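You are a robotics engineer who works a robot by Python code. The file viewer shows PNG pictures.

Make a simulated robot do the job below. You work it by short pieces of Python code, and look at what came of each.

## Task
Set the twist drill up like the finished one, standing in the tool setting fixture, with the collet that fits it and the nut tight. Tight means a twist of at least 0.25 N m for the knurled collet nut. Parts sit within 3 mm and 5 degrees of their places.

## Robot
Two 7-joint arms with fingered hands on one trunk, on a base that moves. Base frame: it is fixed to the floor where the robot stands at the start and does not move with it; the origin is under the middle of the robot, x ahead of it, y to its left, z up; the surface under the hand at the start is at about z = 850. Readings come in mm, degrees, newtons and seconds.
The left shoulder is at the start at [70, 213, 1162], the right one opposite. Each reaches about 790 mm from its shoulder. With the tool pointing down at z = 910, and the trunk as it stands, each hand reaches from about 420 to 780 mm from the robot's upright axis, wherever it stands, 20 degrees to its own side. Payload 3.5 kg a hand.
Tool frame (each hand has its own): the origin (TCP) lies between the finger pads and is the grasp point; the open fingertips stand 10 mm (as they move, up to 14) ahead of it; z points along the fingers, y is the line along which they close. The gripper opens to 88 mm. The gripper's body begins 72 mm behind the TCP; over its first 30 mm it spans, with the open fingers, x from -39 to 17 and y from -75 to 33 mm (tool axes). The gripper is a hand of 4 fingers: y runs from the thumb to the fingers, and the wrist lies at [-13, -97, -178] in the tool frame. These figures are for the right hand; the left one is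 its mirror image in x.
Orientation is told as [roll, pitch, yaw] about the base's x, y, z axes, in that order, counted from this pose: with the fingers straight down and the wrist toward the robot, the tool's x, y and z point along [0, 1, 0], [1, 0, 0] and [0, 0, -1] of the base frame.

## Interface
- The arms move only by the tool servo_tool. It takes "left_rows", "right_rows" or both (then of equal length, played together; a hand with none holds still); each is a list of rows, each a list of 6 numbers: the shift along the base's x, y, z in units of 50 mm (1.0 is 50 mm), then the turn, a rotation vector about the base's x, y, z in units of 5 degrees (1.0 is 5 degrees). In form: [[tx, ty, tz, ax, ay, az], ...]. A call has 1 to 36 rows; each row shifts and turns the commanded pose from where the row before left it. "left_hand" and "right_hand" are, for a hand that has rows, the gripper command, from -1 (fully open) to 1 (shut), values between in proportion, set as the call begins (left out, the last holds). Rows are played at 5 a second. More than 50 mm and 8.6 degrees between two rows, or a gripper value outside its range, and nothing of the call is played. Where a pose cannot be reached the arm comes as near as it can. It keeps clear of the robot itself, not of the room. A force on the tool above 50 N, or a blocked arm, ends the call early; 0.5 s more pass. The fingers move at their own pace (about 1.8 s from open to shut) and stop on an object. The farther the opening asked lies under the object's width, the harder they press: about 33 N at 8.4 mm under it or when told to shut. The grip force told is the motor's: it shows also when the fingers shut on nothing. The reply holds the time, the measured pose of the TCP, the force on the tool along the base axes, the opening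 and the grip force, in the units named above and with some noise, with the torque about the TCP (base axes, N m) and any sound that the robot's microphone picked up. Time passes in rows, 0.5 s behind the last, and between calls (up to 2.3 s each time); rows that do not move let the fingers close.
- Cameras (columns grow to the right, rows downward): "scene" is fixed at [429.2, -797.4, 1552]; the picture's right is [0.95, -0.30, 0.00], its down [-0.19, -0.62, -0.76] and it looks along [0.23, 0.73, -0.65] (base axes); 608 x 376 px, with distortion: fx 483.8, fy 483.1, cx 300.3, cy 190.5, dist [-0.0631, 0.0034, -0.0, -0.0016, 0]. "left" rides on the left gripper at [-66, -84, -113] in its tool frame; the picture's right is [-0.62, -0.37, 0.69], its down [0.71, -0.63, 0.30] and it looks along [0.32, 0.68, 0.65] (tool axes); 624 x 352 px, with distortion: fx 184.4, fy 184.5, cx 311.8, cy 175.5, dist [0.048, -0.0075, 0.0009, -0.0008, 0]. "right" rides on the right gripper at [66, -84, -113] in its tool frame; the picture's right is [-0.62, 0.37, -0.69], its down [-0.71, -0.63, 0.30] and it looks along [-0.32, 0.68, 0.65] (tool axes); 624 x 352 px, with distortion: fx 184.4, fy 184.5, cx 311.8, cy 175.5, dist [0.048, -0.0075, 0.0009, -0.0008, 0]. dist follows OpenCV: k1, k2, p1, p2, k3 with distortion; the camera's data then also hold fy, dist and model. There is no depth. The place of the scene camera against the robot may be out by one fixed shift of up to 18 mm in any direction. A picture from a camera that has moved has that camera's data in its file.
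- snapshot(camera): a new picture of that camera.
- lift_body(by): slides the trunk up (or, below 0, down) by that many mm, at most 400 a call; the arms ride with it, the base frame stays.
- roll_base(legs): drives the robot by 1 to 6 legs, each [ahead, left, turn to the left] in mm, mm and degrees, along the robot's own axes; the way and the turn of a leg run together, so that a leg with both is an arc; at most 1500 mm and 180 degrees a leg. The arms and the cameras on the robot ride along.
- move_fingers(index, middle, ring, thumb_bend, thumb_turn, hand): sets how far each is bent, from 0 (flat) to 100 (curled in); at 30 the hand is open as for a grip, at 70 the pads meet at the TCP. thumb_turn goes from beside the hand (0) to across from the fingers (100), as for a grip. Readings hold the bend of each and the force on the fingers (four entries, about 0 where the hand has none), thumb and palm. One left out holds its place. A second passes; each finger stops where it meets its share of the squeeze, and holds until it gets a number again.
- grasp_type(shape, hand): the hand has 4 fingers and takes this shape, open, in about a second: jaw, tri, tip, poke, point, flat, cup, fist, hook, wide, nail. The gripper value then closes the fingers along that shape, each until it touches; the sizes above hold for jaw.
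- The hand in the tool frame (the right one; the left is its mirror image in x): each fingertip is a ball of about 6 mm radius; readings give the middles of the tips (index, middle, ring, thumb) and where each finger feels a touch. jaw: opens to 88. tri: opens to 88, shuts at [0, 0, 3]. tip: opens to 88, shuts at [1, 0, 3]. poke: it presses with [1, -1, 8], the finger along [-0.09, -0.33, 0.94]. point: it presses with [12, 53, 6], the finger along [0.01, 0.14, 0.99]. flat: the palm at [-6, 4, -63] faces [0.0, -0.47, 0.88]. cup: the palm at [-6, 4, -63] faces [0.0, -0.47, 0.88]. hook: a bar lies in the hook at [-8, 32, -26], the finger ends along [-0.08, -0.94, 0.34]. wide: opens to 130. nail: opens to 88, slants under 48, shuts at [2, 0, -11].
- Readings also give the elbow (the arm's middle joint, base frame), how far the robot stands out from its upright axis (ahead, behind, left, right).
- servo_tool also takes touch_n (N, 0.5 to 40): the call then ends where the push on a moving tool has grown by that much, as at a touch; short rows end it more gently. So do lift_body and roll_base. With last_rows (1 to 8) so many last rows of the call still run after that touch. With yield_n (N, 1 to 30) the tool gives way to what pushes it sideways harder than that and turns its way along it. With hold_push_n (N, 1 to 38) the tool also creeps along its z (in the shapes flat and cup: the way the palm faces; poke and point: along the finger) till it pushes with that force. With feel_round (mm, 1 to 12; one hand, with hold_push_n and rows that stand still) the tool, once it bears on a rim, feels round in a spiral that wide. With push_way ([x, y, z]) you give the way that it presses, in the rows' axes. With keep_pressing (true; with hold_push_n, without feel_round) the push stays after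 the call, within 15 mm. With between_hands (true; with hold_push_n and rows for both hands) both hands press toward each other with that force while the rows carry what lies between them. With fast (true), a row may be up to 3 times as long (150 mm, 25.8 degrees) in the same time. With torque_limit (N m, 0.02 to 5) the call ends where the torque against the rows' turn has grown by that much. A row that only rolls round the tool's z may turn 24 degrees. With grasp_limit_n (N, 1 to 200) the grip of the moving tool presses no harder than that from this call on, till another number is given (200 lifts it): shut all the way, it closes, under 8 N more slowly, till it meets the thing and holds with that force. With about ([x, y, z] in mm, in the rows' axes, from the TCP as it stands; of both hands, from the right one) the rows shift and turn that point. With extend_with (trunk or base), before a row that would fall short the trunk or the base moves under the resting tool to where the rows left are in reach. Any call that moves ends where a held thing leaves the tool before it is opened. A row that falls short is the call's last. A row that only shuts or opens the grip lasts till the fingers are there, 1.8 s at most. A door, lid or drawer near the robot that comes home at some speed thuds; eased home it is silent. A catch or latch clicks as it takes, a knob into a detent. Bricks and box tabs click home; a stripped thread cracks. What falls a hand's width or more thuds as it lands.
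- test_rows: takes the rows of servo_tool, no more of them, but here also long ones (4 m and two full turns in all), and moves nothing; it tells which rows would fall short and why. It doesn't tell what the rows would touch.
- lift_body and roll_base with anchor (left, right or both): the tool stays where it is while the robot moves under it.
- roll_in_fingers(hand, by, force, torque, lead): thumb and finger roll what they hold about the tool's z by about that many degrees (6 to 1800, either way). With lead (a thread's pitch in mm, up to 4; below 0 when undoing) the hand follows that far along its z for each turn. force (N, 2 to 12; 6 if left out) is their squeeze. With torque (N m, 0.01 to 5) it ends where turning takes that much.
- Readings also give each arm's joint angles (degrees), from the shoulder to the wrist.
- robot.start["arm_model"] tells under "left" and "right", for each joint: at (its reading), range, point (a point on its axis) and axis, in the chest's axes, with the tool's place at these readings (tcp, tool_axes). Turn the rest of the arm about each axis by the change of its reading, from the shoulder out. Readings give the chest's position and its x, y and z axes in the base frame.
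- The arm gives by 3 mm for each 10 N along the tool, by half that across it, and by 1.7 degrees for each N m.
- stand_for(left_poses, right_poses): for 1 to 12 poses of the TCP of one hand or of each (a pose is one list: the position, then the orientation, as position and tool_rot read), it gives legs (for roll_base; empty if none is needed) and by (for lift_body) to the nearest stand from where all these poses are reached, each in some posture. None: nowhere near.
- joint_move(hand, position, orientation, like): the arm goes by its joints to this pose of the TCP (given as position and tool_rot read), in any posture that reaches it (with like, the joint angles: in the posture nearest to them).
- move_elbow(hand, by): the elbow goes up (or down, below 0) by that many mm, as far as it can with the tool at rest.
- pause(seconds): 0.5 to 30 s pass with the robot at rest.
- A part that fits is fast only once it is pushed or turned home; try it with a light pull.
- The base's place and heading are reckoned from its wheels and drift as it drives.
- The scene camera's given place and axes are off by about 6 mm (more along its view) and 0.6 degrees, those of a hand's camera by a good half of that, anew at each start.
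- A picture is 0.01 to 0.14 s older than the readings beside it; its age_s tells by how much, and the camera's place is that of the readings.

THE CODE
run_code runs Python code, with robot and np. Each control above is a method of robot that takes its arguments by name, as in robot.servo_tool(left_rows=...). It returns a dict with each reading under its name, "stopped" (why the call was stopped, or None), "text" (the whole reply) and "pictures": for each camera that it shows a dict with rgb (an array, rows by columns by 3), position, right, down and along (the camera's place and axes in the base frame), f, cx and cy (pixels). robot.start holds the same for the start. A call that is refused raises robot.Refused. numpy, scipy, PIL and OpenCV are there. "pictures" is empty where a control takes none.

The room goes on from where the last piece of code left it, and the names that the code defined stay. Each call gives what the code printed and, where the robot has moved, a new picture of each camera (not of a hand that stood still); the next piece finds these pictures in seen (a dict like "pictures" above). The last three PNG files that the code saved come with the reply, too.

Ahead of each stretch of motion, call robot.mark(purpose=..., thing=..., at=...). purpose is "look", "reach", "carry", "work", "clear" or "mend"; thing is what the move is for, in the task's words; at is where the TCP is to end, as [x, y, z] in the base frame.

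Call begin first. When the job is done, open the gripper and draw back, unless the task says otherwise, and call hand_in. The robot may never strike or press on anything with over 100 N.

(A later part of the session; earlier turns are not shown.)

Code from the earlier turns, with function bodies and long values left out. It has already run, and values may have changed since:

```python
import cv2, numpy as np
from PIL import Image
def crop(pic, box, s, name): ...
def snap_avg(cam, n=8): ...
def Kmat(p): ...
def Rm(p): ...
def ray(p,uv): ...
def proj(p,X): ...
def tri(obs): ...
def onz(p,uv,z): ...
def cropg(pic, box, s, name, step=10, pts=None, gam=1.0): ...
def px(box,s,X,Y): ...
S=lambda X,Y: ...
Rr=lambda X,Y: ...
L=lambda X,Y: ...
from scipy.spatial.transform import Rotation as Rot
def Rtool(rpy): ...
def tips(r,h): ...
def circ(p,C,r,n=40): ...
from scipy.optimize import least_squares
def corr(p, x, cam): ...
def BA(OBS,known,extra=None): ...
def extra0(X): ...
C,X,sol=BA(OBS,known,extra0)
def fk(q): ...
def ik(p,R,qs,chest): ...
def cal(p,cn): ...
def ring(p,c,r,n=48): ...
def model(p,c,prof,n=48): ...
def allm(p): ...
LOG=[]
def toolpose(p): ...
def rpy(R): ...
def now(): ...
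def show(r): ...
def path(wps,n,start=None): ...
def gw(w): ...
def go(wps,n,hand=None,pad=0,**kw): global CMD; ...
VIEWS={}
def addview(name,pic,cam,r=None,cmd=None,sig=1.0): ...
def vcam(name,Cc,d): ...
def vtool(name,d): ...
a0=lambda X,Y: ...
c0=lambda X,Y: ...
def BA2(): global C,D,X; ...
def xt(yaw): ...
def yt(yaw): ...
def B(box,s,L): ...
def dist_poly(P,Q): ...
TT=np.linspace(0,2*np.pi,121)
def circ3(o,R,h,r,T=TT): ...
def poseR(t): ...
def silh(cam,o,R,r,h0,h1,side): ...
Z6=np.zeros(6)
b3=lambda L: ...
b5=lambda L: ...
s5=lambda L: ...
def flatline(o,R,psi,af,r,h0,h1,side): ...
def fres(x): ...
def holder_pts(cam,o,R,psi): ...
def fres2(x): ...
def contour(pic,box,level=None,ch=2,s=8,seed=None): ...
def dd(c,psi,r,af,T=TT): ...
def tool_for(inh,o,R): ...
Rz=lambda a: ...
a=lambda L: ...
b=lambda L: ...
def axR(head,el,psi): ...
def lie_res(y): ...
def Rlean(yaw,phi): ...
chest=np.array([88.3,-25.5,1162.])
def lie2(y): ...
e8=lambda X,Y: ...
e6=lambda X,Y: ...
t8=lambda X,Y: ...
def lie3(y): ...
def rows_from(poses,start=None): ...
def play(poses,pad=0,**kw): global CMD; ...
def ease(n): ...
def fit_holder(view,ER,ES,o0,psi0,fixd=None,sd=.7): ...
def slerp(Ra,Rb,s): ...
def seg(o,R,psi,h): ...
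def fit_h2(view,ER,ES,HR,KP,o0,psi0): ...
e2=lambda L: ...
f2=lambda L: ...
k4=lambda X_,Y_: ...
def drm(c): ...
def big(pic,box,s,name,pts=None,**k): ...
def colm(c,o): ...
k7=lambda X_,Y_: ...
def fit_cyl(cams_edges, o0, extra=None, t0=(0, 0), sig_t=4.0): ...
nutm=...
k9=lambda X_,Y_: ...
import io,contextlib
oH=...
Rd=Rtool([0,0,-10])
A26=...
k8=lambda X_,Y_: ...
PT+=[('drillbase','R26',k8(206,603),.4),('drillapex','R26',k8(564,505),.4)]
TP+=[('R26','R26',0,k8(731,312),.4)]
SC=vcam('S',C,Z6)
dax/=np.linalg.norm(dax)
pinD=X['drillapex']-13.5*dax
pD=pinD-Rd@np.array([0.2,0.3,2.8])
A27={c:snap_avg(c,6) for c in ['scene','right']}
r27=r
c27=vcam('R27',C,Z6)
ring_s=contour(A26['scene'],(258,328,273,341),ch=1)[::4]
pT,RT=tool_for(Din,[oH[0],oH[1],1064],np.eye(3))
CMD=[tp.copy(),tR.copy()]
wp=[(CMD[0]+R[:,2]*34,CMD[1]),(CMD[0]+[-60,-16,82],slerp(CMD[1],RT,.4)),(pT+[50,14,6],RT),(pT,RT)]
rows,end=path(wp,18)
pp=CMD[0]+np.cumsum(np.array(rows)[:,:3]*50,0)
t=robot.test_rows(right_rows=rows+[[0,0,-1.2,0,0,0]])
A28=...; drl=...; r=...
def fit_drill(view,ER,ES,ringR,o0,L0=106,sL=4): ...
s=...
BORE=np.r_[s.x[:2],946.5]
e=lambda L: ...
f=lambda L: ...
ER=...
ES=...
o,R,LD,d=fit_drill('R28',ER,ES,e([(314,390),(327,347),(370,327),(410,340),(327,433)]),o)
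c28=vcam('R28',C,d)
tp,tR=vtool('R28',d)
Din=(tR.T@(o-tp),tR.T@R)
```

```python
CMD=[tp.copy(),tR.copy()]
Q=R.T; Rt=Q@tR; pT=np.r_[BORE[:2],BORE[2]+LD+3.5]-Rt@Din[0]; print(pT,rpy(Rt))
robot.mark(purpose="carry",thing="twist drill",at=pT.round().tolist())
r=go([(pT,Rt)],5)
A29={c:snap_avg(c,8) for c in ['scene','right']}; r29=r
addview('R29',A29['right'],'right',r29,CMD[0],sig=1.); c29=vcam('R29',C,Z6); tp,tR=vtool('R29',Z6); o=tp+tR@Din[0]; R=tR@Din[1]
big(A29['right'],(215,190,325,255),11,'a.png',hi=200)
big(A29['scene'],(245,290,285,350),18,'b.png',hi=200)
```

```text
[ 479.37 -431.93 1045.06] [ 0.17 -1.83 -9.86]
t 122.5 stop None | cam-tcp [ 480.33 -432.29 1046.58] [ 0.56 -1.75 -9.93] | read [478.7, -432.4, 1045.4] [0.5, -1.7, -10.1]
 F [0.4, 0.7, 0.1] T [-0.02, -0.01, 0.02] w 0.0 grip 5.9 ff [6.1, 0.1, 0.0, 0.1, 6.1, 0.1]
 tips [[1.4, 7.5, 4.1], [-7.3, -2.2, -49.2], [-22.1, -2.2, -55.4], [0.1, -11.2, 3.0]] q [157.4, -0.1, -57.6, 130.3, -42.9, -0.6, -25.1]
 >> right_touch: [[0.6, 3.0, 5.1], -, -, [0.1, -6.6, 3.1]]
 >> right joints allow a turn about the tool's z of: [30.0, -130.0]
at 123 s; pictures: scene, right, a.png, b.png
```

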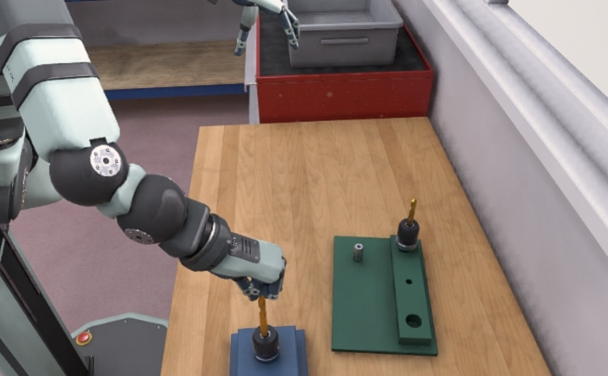

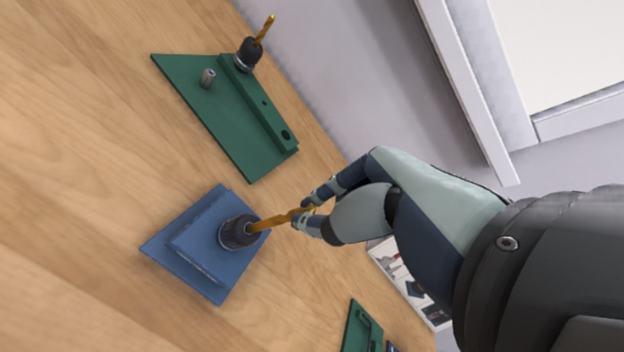

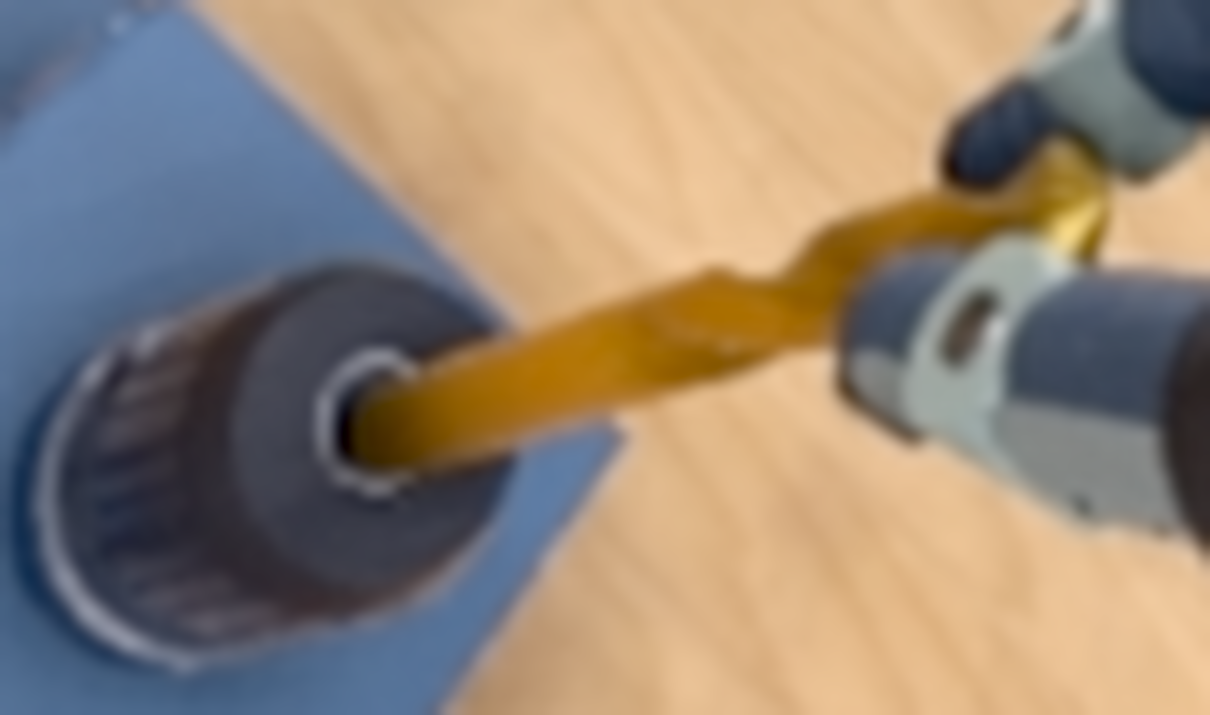

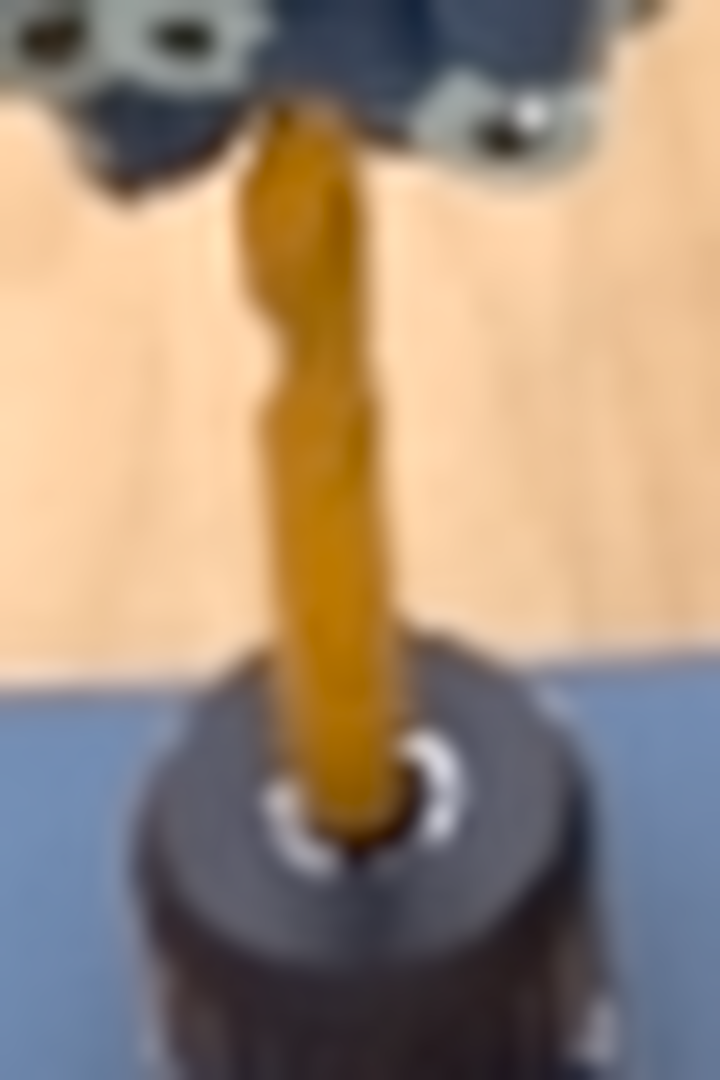

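```python
f=lambda L:B((245,290),18,L)
ER=[('s',e([(420,366),(500,335),(620,300),(700,268)]),.3),('s',e([(420,470),(520,442),(640,402),(760,362)]),.3),('b',e([(345,428),(354,394),(357,460)]),.5),('p',e([(1108,205)]),.8)]
ES=[('s',f([(262,430),(270,540),(277,640)]),.25),('s',f([(380,420),(388,530),(397,610),(362,200)]),.25),('b',f([(320,828),(350,838),(385,825)]),.5)]
o,R,LD2,d=fit_drill('R29',ER,ES,e([(324,420),(338,377),(378,356),(410,368),(338,465),(378,487)]),o,LD,1.)
tp,tR=vtool('R29',d); err=o-LD2*R[:,2]-BORE; print(err)
CMD=[tp.copy(),tR.copy()]
p0=CMD[0]-[err[0],err[1],0]
top=o-[err[0],err[1],0]-BORE; print('top offset',top)
zs=[0.7,2,3.5,5,7,9,12,16,20,25,30,35,39,42,44,46,48,50,52,54]
poses=[(p0+[0,0,-z]-np.r_[top[:2],0]*np.clip((z-7)/15,0,1),tR) for z in zs]
robot.mark(purpose="carry",thing="twist drill",at=(p0-[0,0,49]).round().tolist())
r=play(poses,touch_n=2.5)
A30={c:snap_avg(c,6) for c in ['scene','right']}; r30=r
big(A30['right'],(225,185,335,255),10,'a.png',hi=200)
big(A30['scene'],(240,290,295,365),12,'b.png',hi=200)
```

```text
cost 8.2 [ 477.3  -431.31 1054.47    0.01    0.18  106.02   -0.95    0.15   -1.74    4.7     6.48]
[-0.9  0.2 -1.7  0.3 -0.1  0.3  0.  -0.3  0.3  1.2 -0.8  0.4 -1.4 -1.8 -0.3  1.3  0.1  0.8  0.1 -0.4 -0.7 -1.4 -0.8 -0.2  0.3  0.5 -0.1  0.4 -0.2  0.1 -0.
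 -0.8  0.7  0.9 -0.6 -0.7  0.5 -0.1]
end - bore [-0.93 -0.05  1.96]
[-0.93 -0.05  1.96]
top offset [  0.33  -0.02 107.97]
t 126.9 stop stopped in row 19 (right hand): the force on the tool changed by as much as was asked; the commanded pose now lies on the row's line, as far along as the tool got | cam-tcp [ 480.17 -432.53  998.12] [ 0.55 -1.64 -9.9 ] | read [481.1, -432.8, 998.2] [0.5, -1.7, -10.1]
 F [0.1, 0.1, 0.1] T [0.02, -0.02, 0.04] w 0.0 grip 6.0 ff [6.5, 0.1, 0.0, 0.0, 6.6, 0.0]
 tips [[1.4, 7.5, 4.1], [-7.3, -2.2, -49.2], [-22.1, -2.2, -55.4], [0.1, -11.2, 3.0]] q [151.4, 5.3, -54.5, 131.4, -42.3, 8.3, -28.8]
 >> right_touch: [[1.7, 2.7, 4.1], -, -, [-0.7, -6.7, 2.9]]
 >> right joints allow a turn about the tool's z of: [40.0, -200.0]
 >> stopped in row 19 (right hand): the force on the tool changed by as much as was asked; the commanded pose now lies on the row's line, as far along as the tool got
at 127 s; pictures: scene, right, a.png, b.png
```

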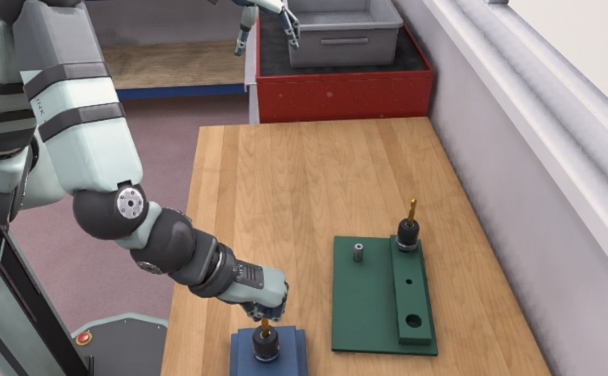

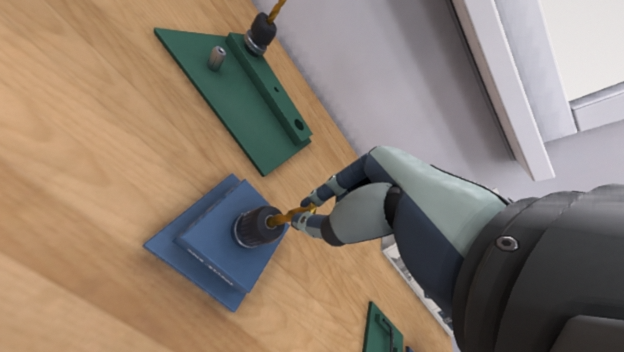

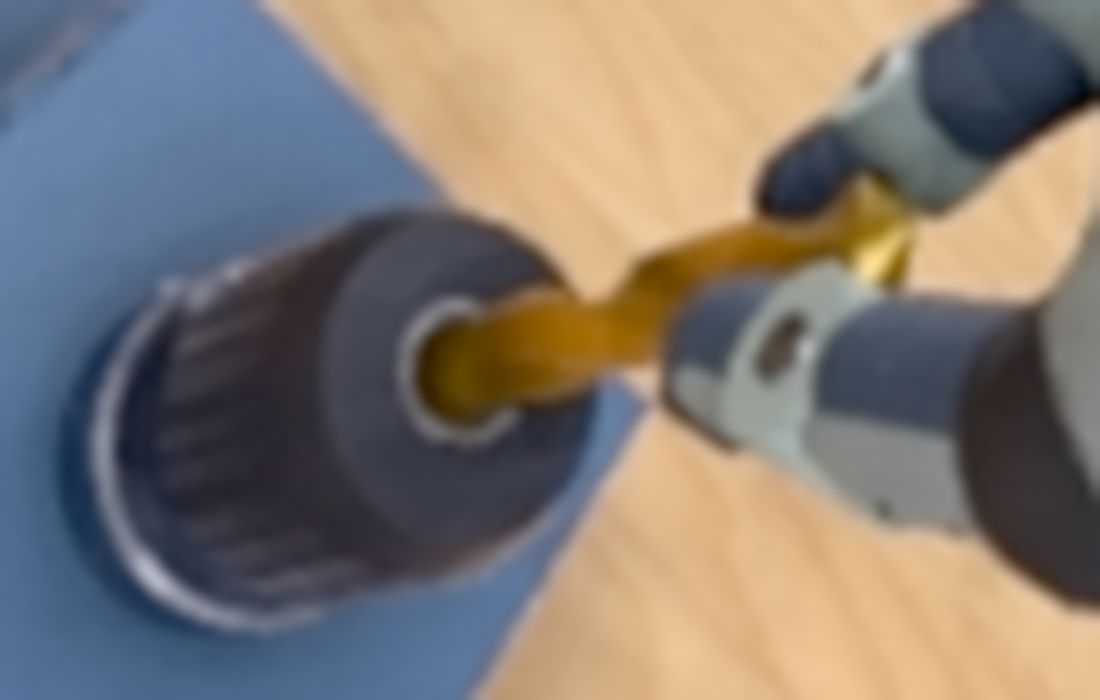

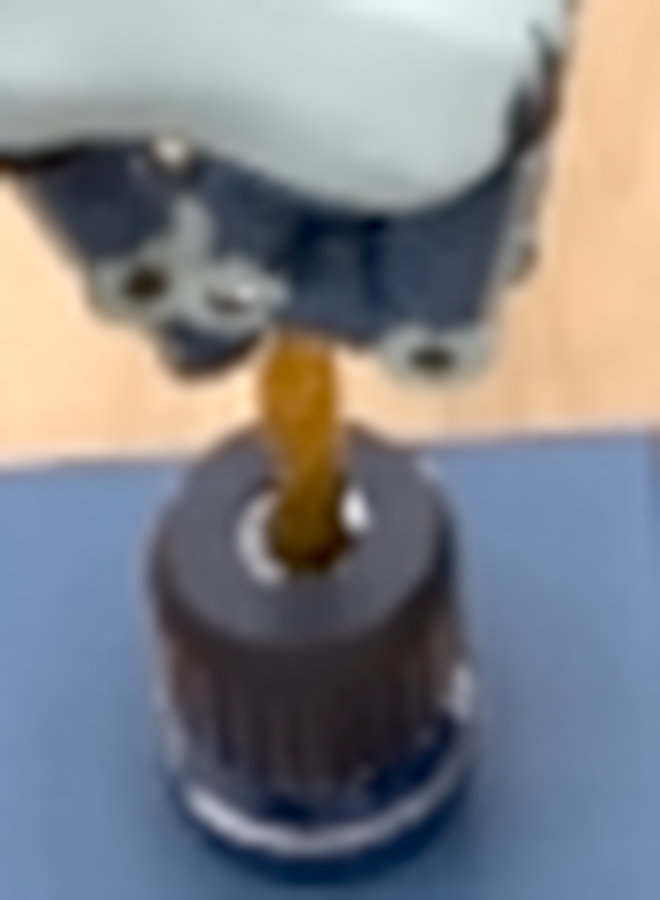

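```python
CMD=[np.mean([LOG[-1][1],r30['right_position'],np.array(r29['right_position'])+[0.6,0,-47.6],LOG[-2][1]+[0.6,0,-47.6]],0),Rtool([0.45,-1.7,-9.95])]; print(CMD[0])
AX=np.array([477.9,-431.7]); APEX=1007.5
caps={'mid':([(-9,22,-62),(-9,28,-20),(-8,4,-24),(-7,-3.5,-39)],7),'ring':([(-23,20,-62),(-23,26,-22),(-22,2,-29),(-21,-6,-46)],7),
      'index':([(6,22,-65),(4,42,-30),(2,39,-10),(0,30,3)],7),'thumb':([(2,-45,-45),(1,-39,-14),(0,-30,2.5)],8),'thenar':([(4,-45,-85),(2,-45,-48)],15),
      'palm':([(11,22,-66),(11,-30,-92)],9),'palm2':([(-4,22,-66),(-4,-30,-92)],9)}
def clear(p,R):
    out={}
    for k,(P_,rad) in caps.items():
        P_=np.array(P_,float); Q=np.vstack([np.linspace(a_,b_,12) for a_,b_ in zip(P_[:-1],P_[1:])])@R.T+p
        rr=np.linalg.norm(Q[:,:2]-AX,axis=1)
        dd_=np.hypot(np.maximum(rr-5,0),np.maximum(Q[:,2]-APEX,0))-rad; dn=np.hypot(np.maximum(rr-17.7,0),np.maximum(Q[:,2]-946.5,0))-rad
        out[k]=(dd_.min(),dn.min())
    return out
PH=29; Y0=40
def nutpose(yaw,z=935.5,ph=PH,side=0):
    R=Rlean(yaw,ph); return np.r_[AX,z]-R@np.array([0.4,-0.8,3.0])-side*xt(yaw),R
wp=[nutpose(8,990,18,7),nutpose(30,962,PH,6),nutpose(Y0)]
rows,end=path(wp,13); print(np.abs(rows).max(0))
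p,R=CMD
for w in rows:
    p=p+np.array(w[:3])*50; R=Rot.from_rotvec(np.radians(np.array(w[3:])*5)).as_matrix()@R
    cl=clear(p,R); print(np.round(p),{k:round(float(min(v))) for k,v in cl.items()})
sweep,_=rows_from([nutpose(y_) for y_ in range(Y0-10,-120,-10)],start=end)
t=robot.test_rows(right_rows=rows+sweep); print(t['text'])
for y_ in (60,40,0,-40,-80,-110):
    q,e_=ik(*nutpose(y_),[140,20,-40,120,-30,0,-30],chest); print(y_,np.round(q),round(e_,1))
```

```text
[ 480.37 -432.5   998.27]
[0.02 0.04 0.2  0.75 0.22 1.12]
[ 480. -433.  998.] {'mid': 9, 'ring': 20, 'index': 21, 'thumb': 14, 'thenar': 39, 'palm': 52, 'palm2': 51}
[ 480. -435.  998.] {'mid': 10, 'ring': 22, 'index': 21, 'thumb': 15, 'thenar': 39, 'palm': 51, 'palm2': 51}
[ 480. -437.  997.] {'mid': 10, 'ring': 23, 'index': 21, 'thumb': 15, 'thenar': 39, 'palm': 51, 'palm2': 51}
[ 480. -438.  996.] {'mid': 11, 'ring': 25, 'index': 21, 'thumb': 16, 'thenar': 39, 'palm': 50, 'palm2': 51}
[ 480. -439.  994.] {'mid': 12, 'ring': 26, 'index': 20, 'thumb': 17, 'thenar': 39, 'palm': 49, 'palm2': 50}
[ 480. -440.  992.] {'mid': 13, 'ring': 27, 'index': 20, 'thumb': 17, 'thenar': 39, 'palm': 47, 'palm2': 49}
[ 480. -440.  987.] {'mid': 13, 'ring': 28, 'index': 19, 'thumb': 17, 'thenar': 37, 'palm': 44, 'palm2': 46}
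[ 481. -439.  980.] {'mid': 14, 'ring': 29, 'index': 20, 'thumb': 17, 'thenar': 35, 'palm': 39, 'palm2': 43}
[ 482. -439.  972.] {'mid': 15, 'ring': 29, 'index': 20, 'thumb': 17, 'thenar': 33, 'palm': 34, 'palm2': 39}
[ 482. -438.  963.] {'mid': 15, 'ring': 29, 'index': 13, 'thumb': 11, 'thenar': 33, 'palm': 29, 'palm2': 36}
[ 482. -436.  953.] {'mid': 13, 'ring': 22, 'index': 7, 'thumb': 5, 'thenar': 32, 'palm': 22, 'palm2': 32}
[ 480. -434.  944.] {'mid': 8, 'ring': 15, 'index': 6, 'thumb': 4, 'thenar': 31, 'palm': 17, 'palm2': 29}
[ 480. -433.  938.] {'mid': 2, 'ring': 11, 'index': 6, 'thumb': 4, 'thenar': 30, 'palm': 15, 'palm2': 28}
every row is in reach
right fingertips at the last pose, as now bent (base frame): [[476.0, -440.0, 934.0], [448.0, -420.0, 977.0], [434.0, -413.0, 975.0], [481.0, -422.0, 934.0]]
60 [129.  51. -15.  74. -45. -72. -57.] 0.0
40 [137.  50. -30.  83. -51. -54. -46.] 0.0
0 [142.  38. -52. 108. -58. -14. -31.] 0.0
-40 [138.  23. -55. 132. -57.  25.  -9.] 0.0
-80 [141.   9. -22. 141.  16.  40.  76.] 0.0
-110 [137.  11.   3. 133.  54.  11. 117.] 0.0
at 127 s; pictures: scene
```

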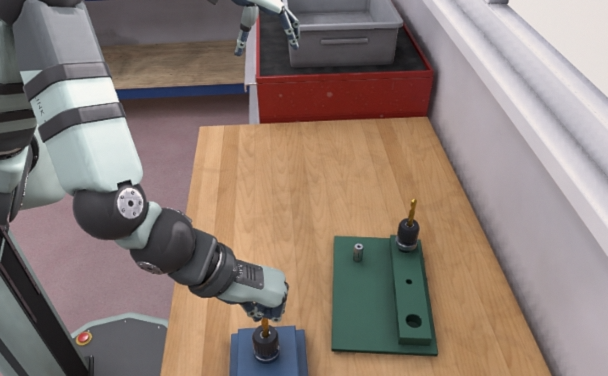

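```python
PH=27; Y0=48; ZP=936.5
print({k:np.round(v,1) for k,v in clear(*nutpose(Y0,ZP,PH)).items()})
robot.mark(purpose="clear",thing="twist drill",at=CMD[0].round().tolist())
r=robot.servo_tool(right_rows=[[0]*6]*2,right_hand=gw(52)); show(r)
wp=[nutpose(11,990,17,7),nutpose(36,962,PH,6),nutpose(Y0,ZP,PH)]
rows,end=path(wp,14); print(np.abs(rows).max(0))
t=robot.test_rows(right_rows=rows); print(t['text'])
if 'every row is in reach' in t['text'] and r['right_width']>35:
    robot.mark(purpose="reach",thing="collet nut",at=wp[-1][0].round().tolist())
    r=go(wp,14)
    A31={c:snap_avg(c,6) for c in ['scene','right']}; r31=r
    addview('R31',A31['right'],'right',r31,CMD[0],sig=1.); c31=vcam('R31',C,Z6); tp,tR=vtool('R31',Z6)
    tps=[tp+tR@t_ for t_ in np.array(r['right_fingertips'])[[0,3]]]
    oN=np.r_[AX,947.7]
    big(A31['right'],(235,120,385,270),7,'a.png',hi=220,pts=np.vstack([nutm(c31,oN),ring(c31,oH-[0,0,26],19.3),proj(c31,np.r_[AX,APEX])]+[circ(c31,t_,5.5,24) for t_ in tps]))
    big(A31['scene'],(225,285,315,376),10,'b.png',hi=220,pts=np.vstack([nutm(SC,oN),proj(SC,np.r_[AX,APEX])]+[circ(SC,t_,5.5,24) for t_ in tps]))
```

```text
{'mid': array([8.3, 3.3]), 'ring': array([22.6, 11.5]), 'index': array([18.8,  6.1]), 'thumb': array([16.2,  3.5]), 'thenar': array([29.3, 33. ]), 'palm': array([12.6, 49. ]), 'palm2': array([25.4, 46.1])}
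t 128.8 stop None | cam-tcp [ 480.18 -432.45  997.94] [ 0.55 -1.65 -9.9 ] | read [481.0, -432.7, 998.1] [0.5, -1.7, -10.1]
 F [1.0, 0.1, -0.1] T [0.0, 0.01, 0.01] w 54.6 grip 0.1 ff [0.0, 0.0, 0.0, 0.0, 0.0, 0.1]
 tips [[0.3, 32.1, 3.7], [-7.9, -2.6, -39.6], [-21.1, -6.4, -46.6], [0.3, -33.8, 2.8]] q [151.4, 5.3, -54.5, 131.5, -42.3, 8.4, -28.8]
 >> right_mean force: [-0.09, 0.1, 0.21]
 >> right joints allow a turn about the tool's z of: [40.0, -200.0]
[0.02 0.04 0.18 0.67 0.22 1.18]
every row is in reach
right fingertips at the last pose, as now bent (base frame): [[500.0, -408.0, 935.0], [495.0, -451.0, 971.0], [505.0, -464.0, 971.0], [456.0, -456.0, 935.0]]
t 132.5 stop None | cam-tcp [ 480.33 -433.1   938.16] [26.89 -0.27 47.74] | read [479.0, -434.7, 937.9] [26.9, 0.0, 47.7]
 F [0.7, -0.2, -0.3] T [-0.01, 0.0, -0.04] w 54.6 grip 0.0 ff [0.0, 0.0, 0.1, 0.0, 0.0, 0.0]
 tips [[0.3, 32.1, 3.7], [-7.9, -2.6, -39.6], [-21.1, -6.4, -46.6], [0.3, -33.8, 2.8]] q [130.2, 44.6, -32.7, 78.1, -66.1, -53.2, -41.6]
 >> right joints allow a turn about the tool's z of: [240.0, -20.0]
at 132 s; pictures: scene, right, a.png, b.png
```

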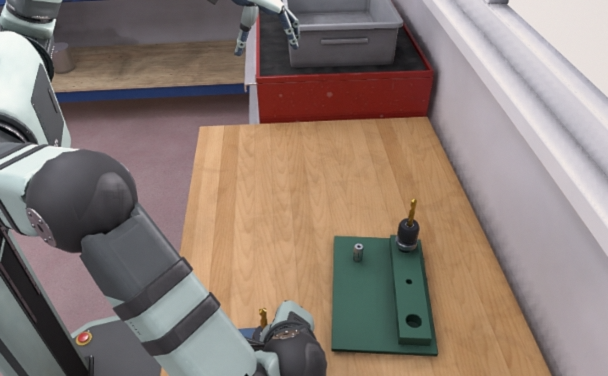

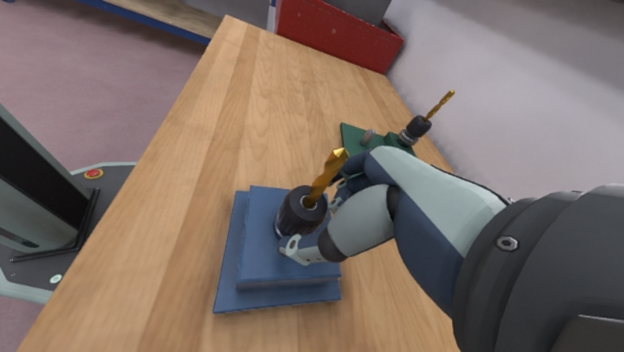

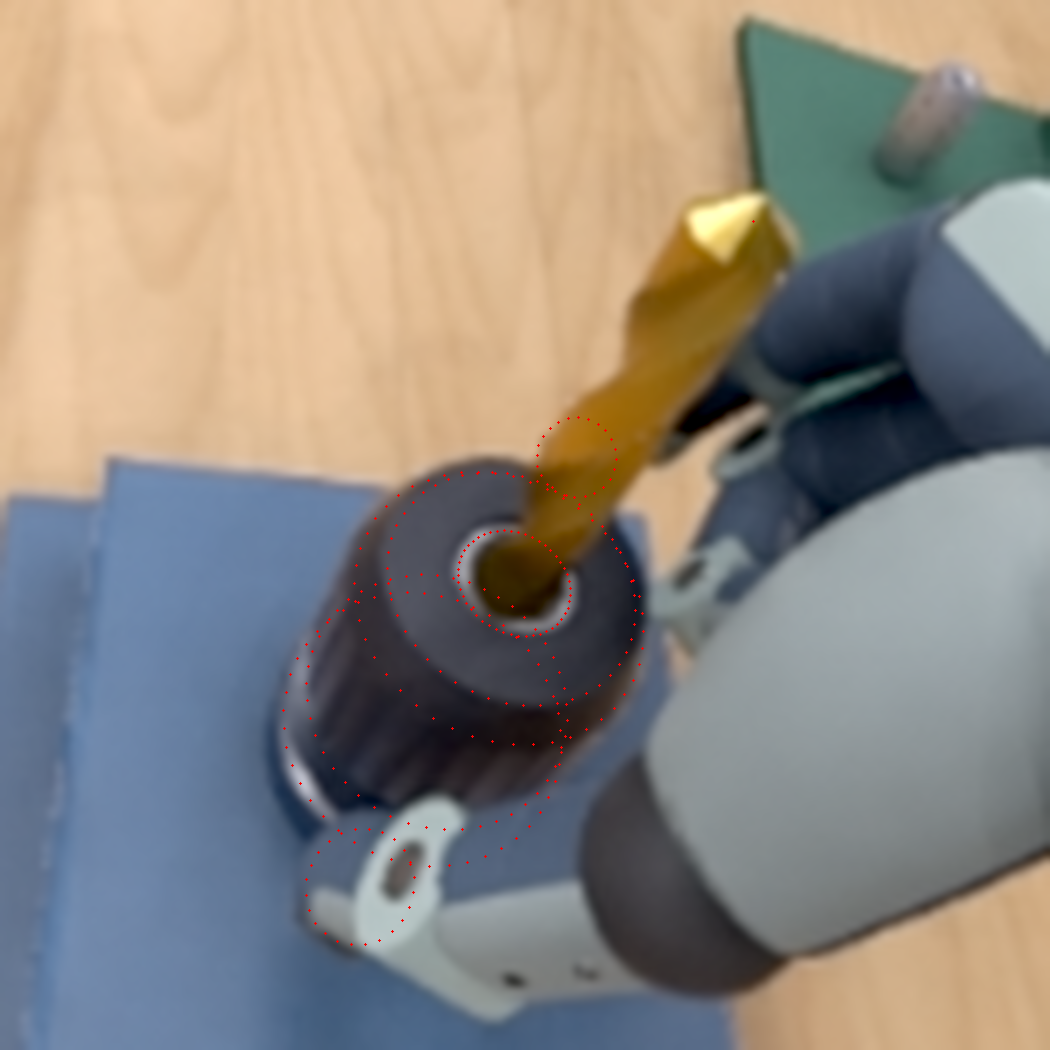

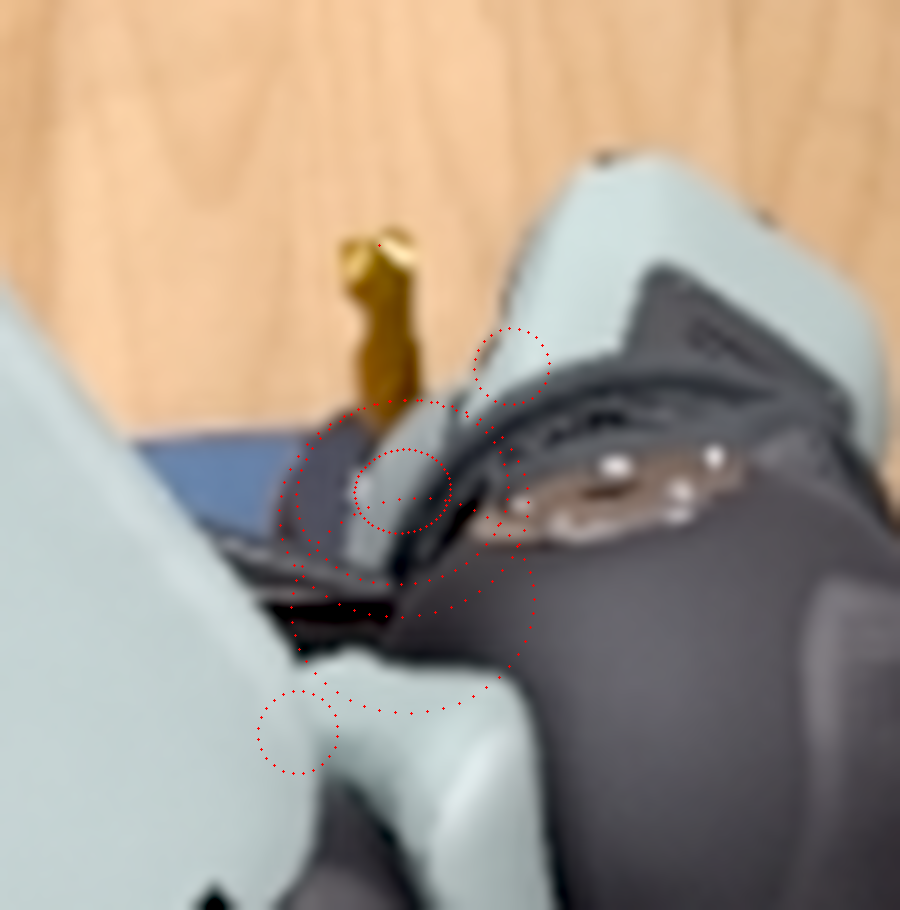

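```python
robot.mark(purpose="work",thing="collet nut",at=CMD[0].round().tolist())
r=robot.servo_tool(right_rows=[[0]*6]*5,right_hand=1,grasp_limit_n=16); show(r)
A32={c:snap_avg(c,4) for c in ['right']}; r32=r
big(A32['right'],(235,120,385,270),6,'a.png',hi=220)
tc=r.get('right_touch'); print(tc)
ok=r['right_finger forces'][0]>5 and r['right_finger forces'][4]>5 and r['right_finger forces'][1]<1
if ok:
    ab=[float(AX[0]-tp[0]),float(AX[1]-tp[1]),0.]; print(ab)
    rows=[[0,0,-0.0004,0,0,-0.4]]+[[0,0,-0.0004,0,0,-0.8]]*35
    r=robot.servo_tool(right_rows=rows,about=ab,torque_limit=0.2); show(r); r33=r
    A33={c:snap_avg(c,4) for c in ['scene','right']}
    big(A33['right'],(235,120,385,270),6,'b.png',hi=220)
```

```text
t 134.6 stop None | cam-tcp [ 480.41 -432.11  937.72] [27.   -0.04 47.64] | read [479.5, -434.4, 937.6] [26.9, 0.0, 47.7]
 F [2.4, -0.4, -0.3] T [0.01, -0.01, -0.02] w 30.6 grip 15.7 ff [14.7, 0.1, 0.1, 0.1, 13.2, 0.0]
 tips [[-0.5, 21.3, 3.2], [-6.6, -2.8, -46.7], [-21.3, -5.6, -53.4], [-0.1, -22.5, 2.3]] q [130.2, 44.5, -32.8, 78.2, -66.0, -53.1, -41.7]
 >> right_mean force: [0.76, 0.08, -0.02]
 >> right_touch: [[-0.3, 18.4, 3.9], -, -, [1.0, -19.6, 3.0]]
 >> right joints allow a turn about the tool's z of: [240.0, -20.0]
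[[-0.3, 18.4, 3.9], None, None, [1.0, -19.6, 3.0]]
[-1.7818194533568317, 1.6510880876758165, 0.0]
t 142.3 stop None | cam-tcp [ 474.42 -430.79  938.17] [ 26.46  -0.3  -94.31] | read [474.2, -432.0, 938.5] [26.6, 0.0, -94.4]
 F [-2.8, -1.1, -0.7] T [-0.01, 0.03, 0.0] w 29.4 grip 16.0 ff [14.8, 0.0, 0.0, 0.0, 14.4, 0.1]
 tips [[-0.5, 21.3, 3.2], [-6.5, -1.6, -50.4], [-21.0, -3.2, -54.8], [1.3, -22.0, 2.4]] q [134.1, -15.2, -26.1, 139.0, 10.1, 22.9, 102.8]
 >> right_touch: [[1.2, 17.6, 3.7], -, -, [1.1, -18.5, 2.7]]
 >> right joints allow a turn about the tool's z of: [160.0, -30.0]
at 142 s; pictures: scene, right, a.png, b.png
```

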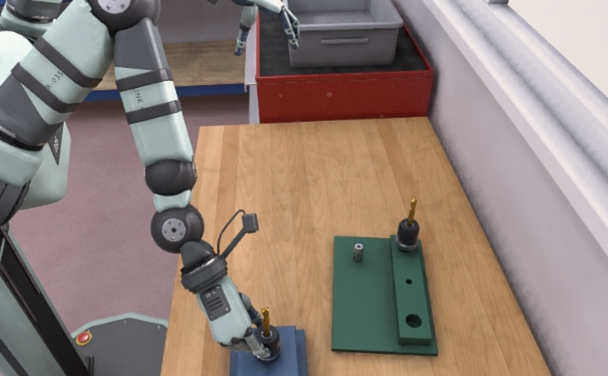

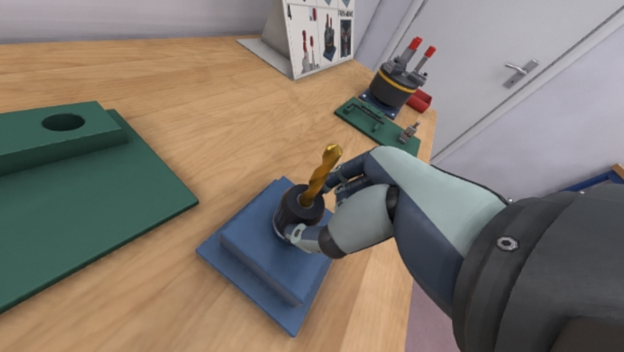

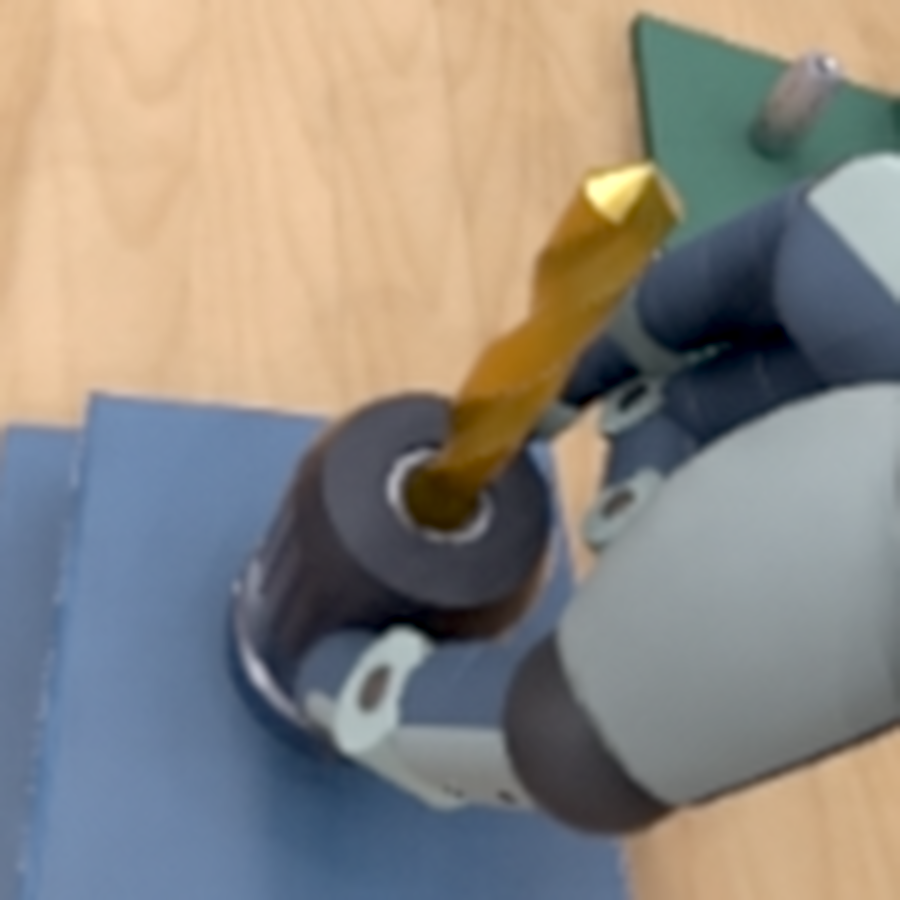

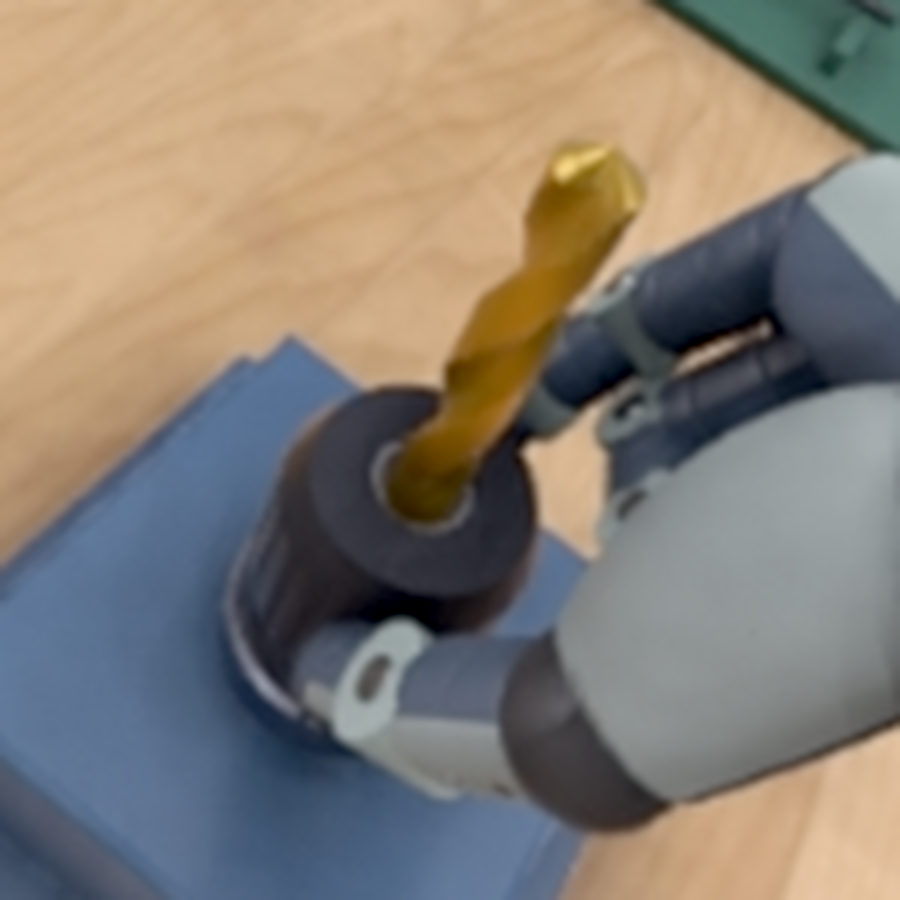

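```python
pn=np.mean([LOG[-1][1],r33['right_position']],0); Rn_=LOG[-1][2]
pin=pn+Rn_@np.array([0.6,-0.4,3.0]); print(pn,pin)
def turn_poses(p,R,axis,angs,pitch=1.8):
    return [(np.r_[axis,0]+Rz(-a_)@(p-np.r_[axis,0])-[0,0,pitch*a_/360],Rz(-a_)@R) for a_ in angs]
rows,_=rows_from(turn_poses(pn,Rn_,AX,range(5,145,5)),start=[pn,Rn_])
print(robot.test_rows(right_rows=rows)['text'])
q=np.array(r33['right_joint angles'])
for p_,R_ in turn_poses(pn,Rn_,AX,range(20,141,20)):
    q,e_=ik(p_,R_,q,chest); print(np.round(rpy(R_)[2]),np.round(q),round(e_,1))
```

```text
[ 474.31 -431.39  938.34] [ 476.21 -431.15  935.92]
every row is in reach
right fingertips at the last pose, as now bent (base frame): [[468.0, -413.0, 935.0], [506.0, -414.0, 980.0], [519.0, -407.0, 978.0], [493.0, -448.0, 937.0]]
-114.0 [137.   5.  -1. 131.  47.   2. 118.] 0.0
-134.0 [134.   7.   5. 120.  55. -17. 126.] 0.0
-154.0 [129.   6.   4. 107.  57. -36. 133.] 0.0
-174.0 [124.   6.   1.  94.  58. -53. 138.] 0.0
166.0 [118.   8.  -3.  80.  61. -70. 143.] 0.0
146.0 [112.  10.  -8.  68.  64. -87. 147.] 0.0
126.0 [ 108.   15.  -11.   59.   64. -100.  156.] 0.0
at 142 s; pictures: scene
```

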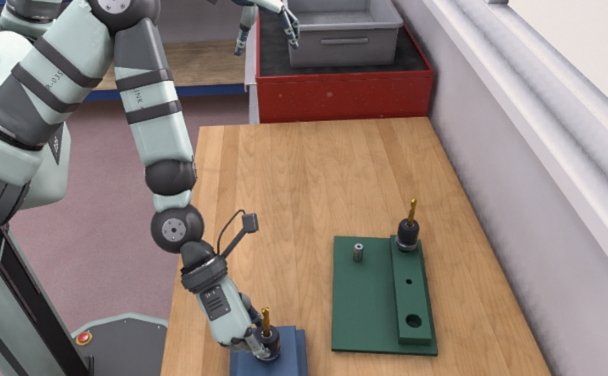

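```python
CMD=[pn.copy(),Rn_.copy()]
AX2=np.array([477.9,-431.85]); PC=np.array([-0.3,-0.6,2.8])
def tighten(angs,blend=6,dz=0.0,**kw):
    p,R=CMD; c0=p+R@PC; poses=[]
    for i,a_ in enumerate(angs):
        s_=min(1,(i+1)/blend); Ri=Rz(-a_)@R
        c=np.r_[c0[:2]+(AX2-c0[:2])*s_,c0[2]-1.8*a_/360-dz*s_]; poses.append((c-Ri@PC,Ri))
    return play(poses,**kw)
r=tighten(np.cumsum([2]+[3.5]*35),dz=0.8,torque_limit=0.2); r34=r
A34={c:snap_avg(c,4) for c in ['scene','right']}
big(A34['right'],(235,120,385,270),6,'b.png',hi=220)
```

```text
t 150.0 stop None | cam-tcp [ 480.56 -427.35  937.7 ] [ 26.85  -0.16 141.5 ] | read [479.5, -428.6, 938.0] [26.8, -0.1, 141.5]
 F [1.8, 2.9, 0.7] T [0.04, 0.03, -0.01] w 29.1 grip 15.6 ff [14.5, 0.0, 0.0, 0.0, 14.1, 0.0]
 tips [[-1.0, 20.4, 2.9], [-6.5, -1.6, -50.4], [-21.0, -3.2, -54.8], [0.0, -22.0, 2.2]] q [114.7, 11.2, -9.1, 69.6, 56.6, -87.9, 156.3]
 >> right_touch: [[-0.2, 16.5, 2.5], -, -, [0.9, -19.8, 3.3]]
 >> right joints allow a turn about the tool's z of: [30.0, -80.0]
at 150 s; pictures: scene, right, b.png
```

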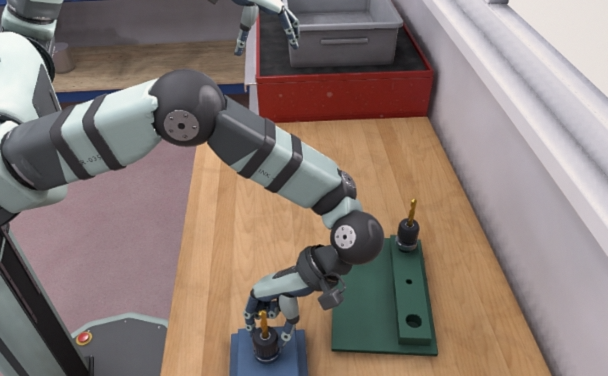

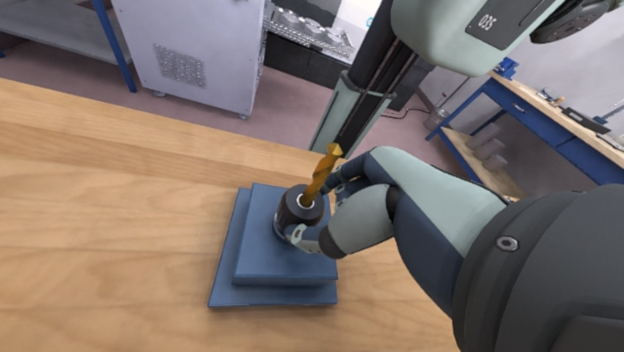

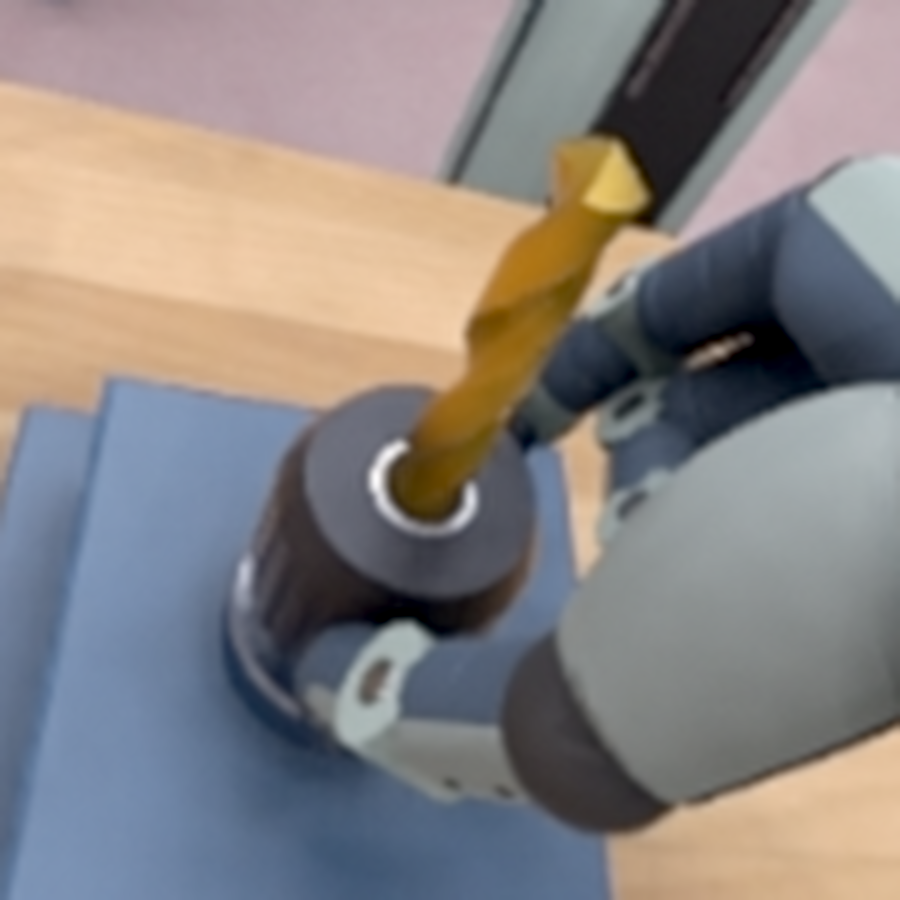

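```python
A34={c:snap_avg(c,12) for c in ['scene','right']}
ims=[big(p_['scene'],(248,302,284,368),14,None,lo=0,hi=200,ret=True) for p_ in (A26,A30,A34)]
Image.fromarray(np.hstack(ims)).save('a.png')
for nm,p_ in (('A26',A26),('A30',A30),('A34',A34)):
    print(nm,np.round(p_['scene']['f32'][340:366,264:268].mean((1,2))).astype(int))
ims=[big(p_['right'],(285,178,331,228),11,None,lo=0,hi=160,ret=True) for p_ in (A32,A33,A34)]
Image.fromarray(np.hstack(ims)).save('b.png')
big(A27['right'],(195,105,275,180),12,'c.png',lo=0,hi=180)
```

```text
A26 [76 78 77 63 43 39 39 38 37 37 36 36 36 37 38 44 37 29 37 70 85 47 35 40 64 68]
A30 [49 49 48 44 39 38 37 36 36 36 35 35 35 36 37 42 39 34 39 70 84 45 33 36 56 59]
A34 [55 44 47 49 50 45 39 37 36 37 38 38 39 39 40 41 39 32 26 43 89 68 43 42 51 61]
at 150 s; pictures: a.png, b.png, c.png
```

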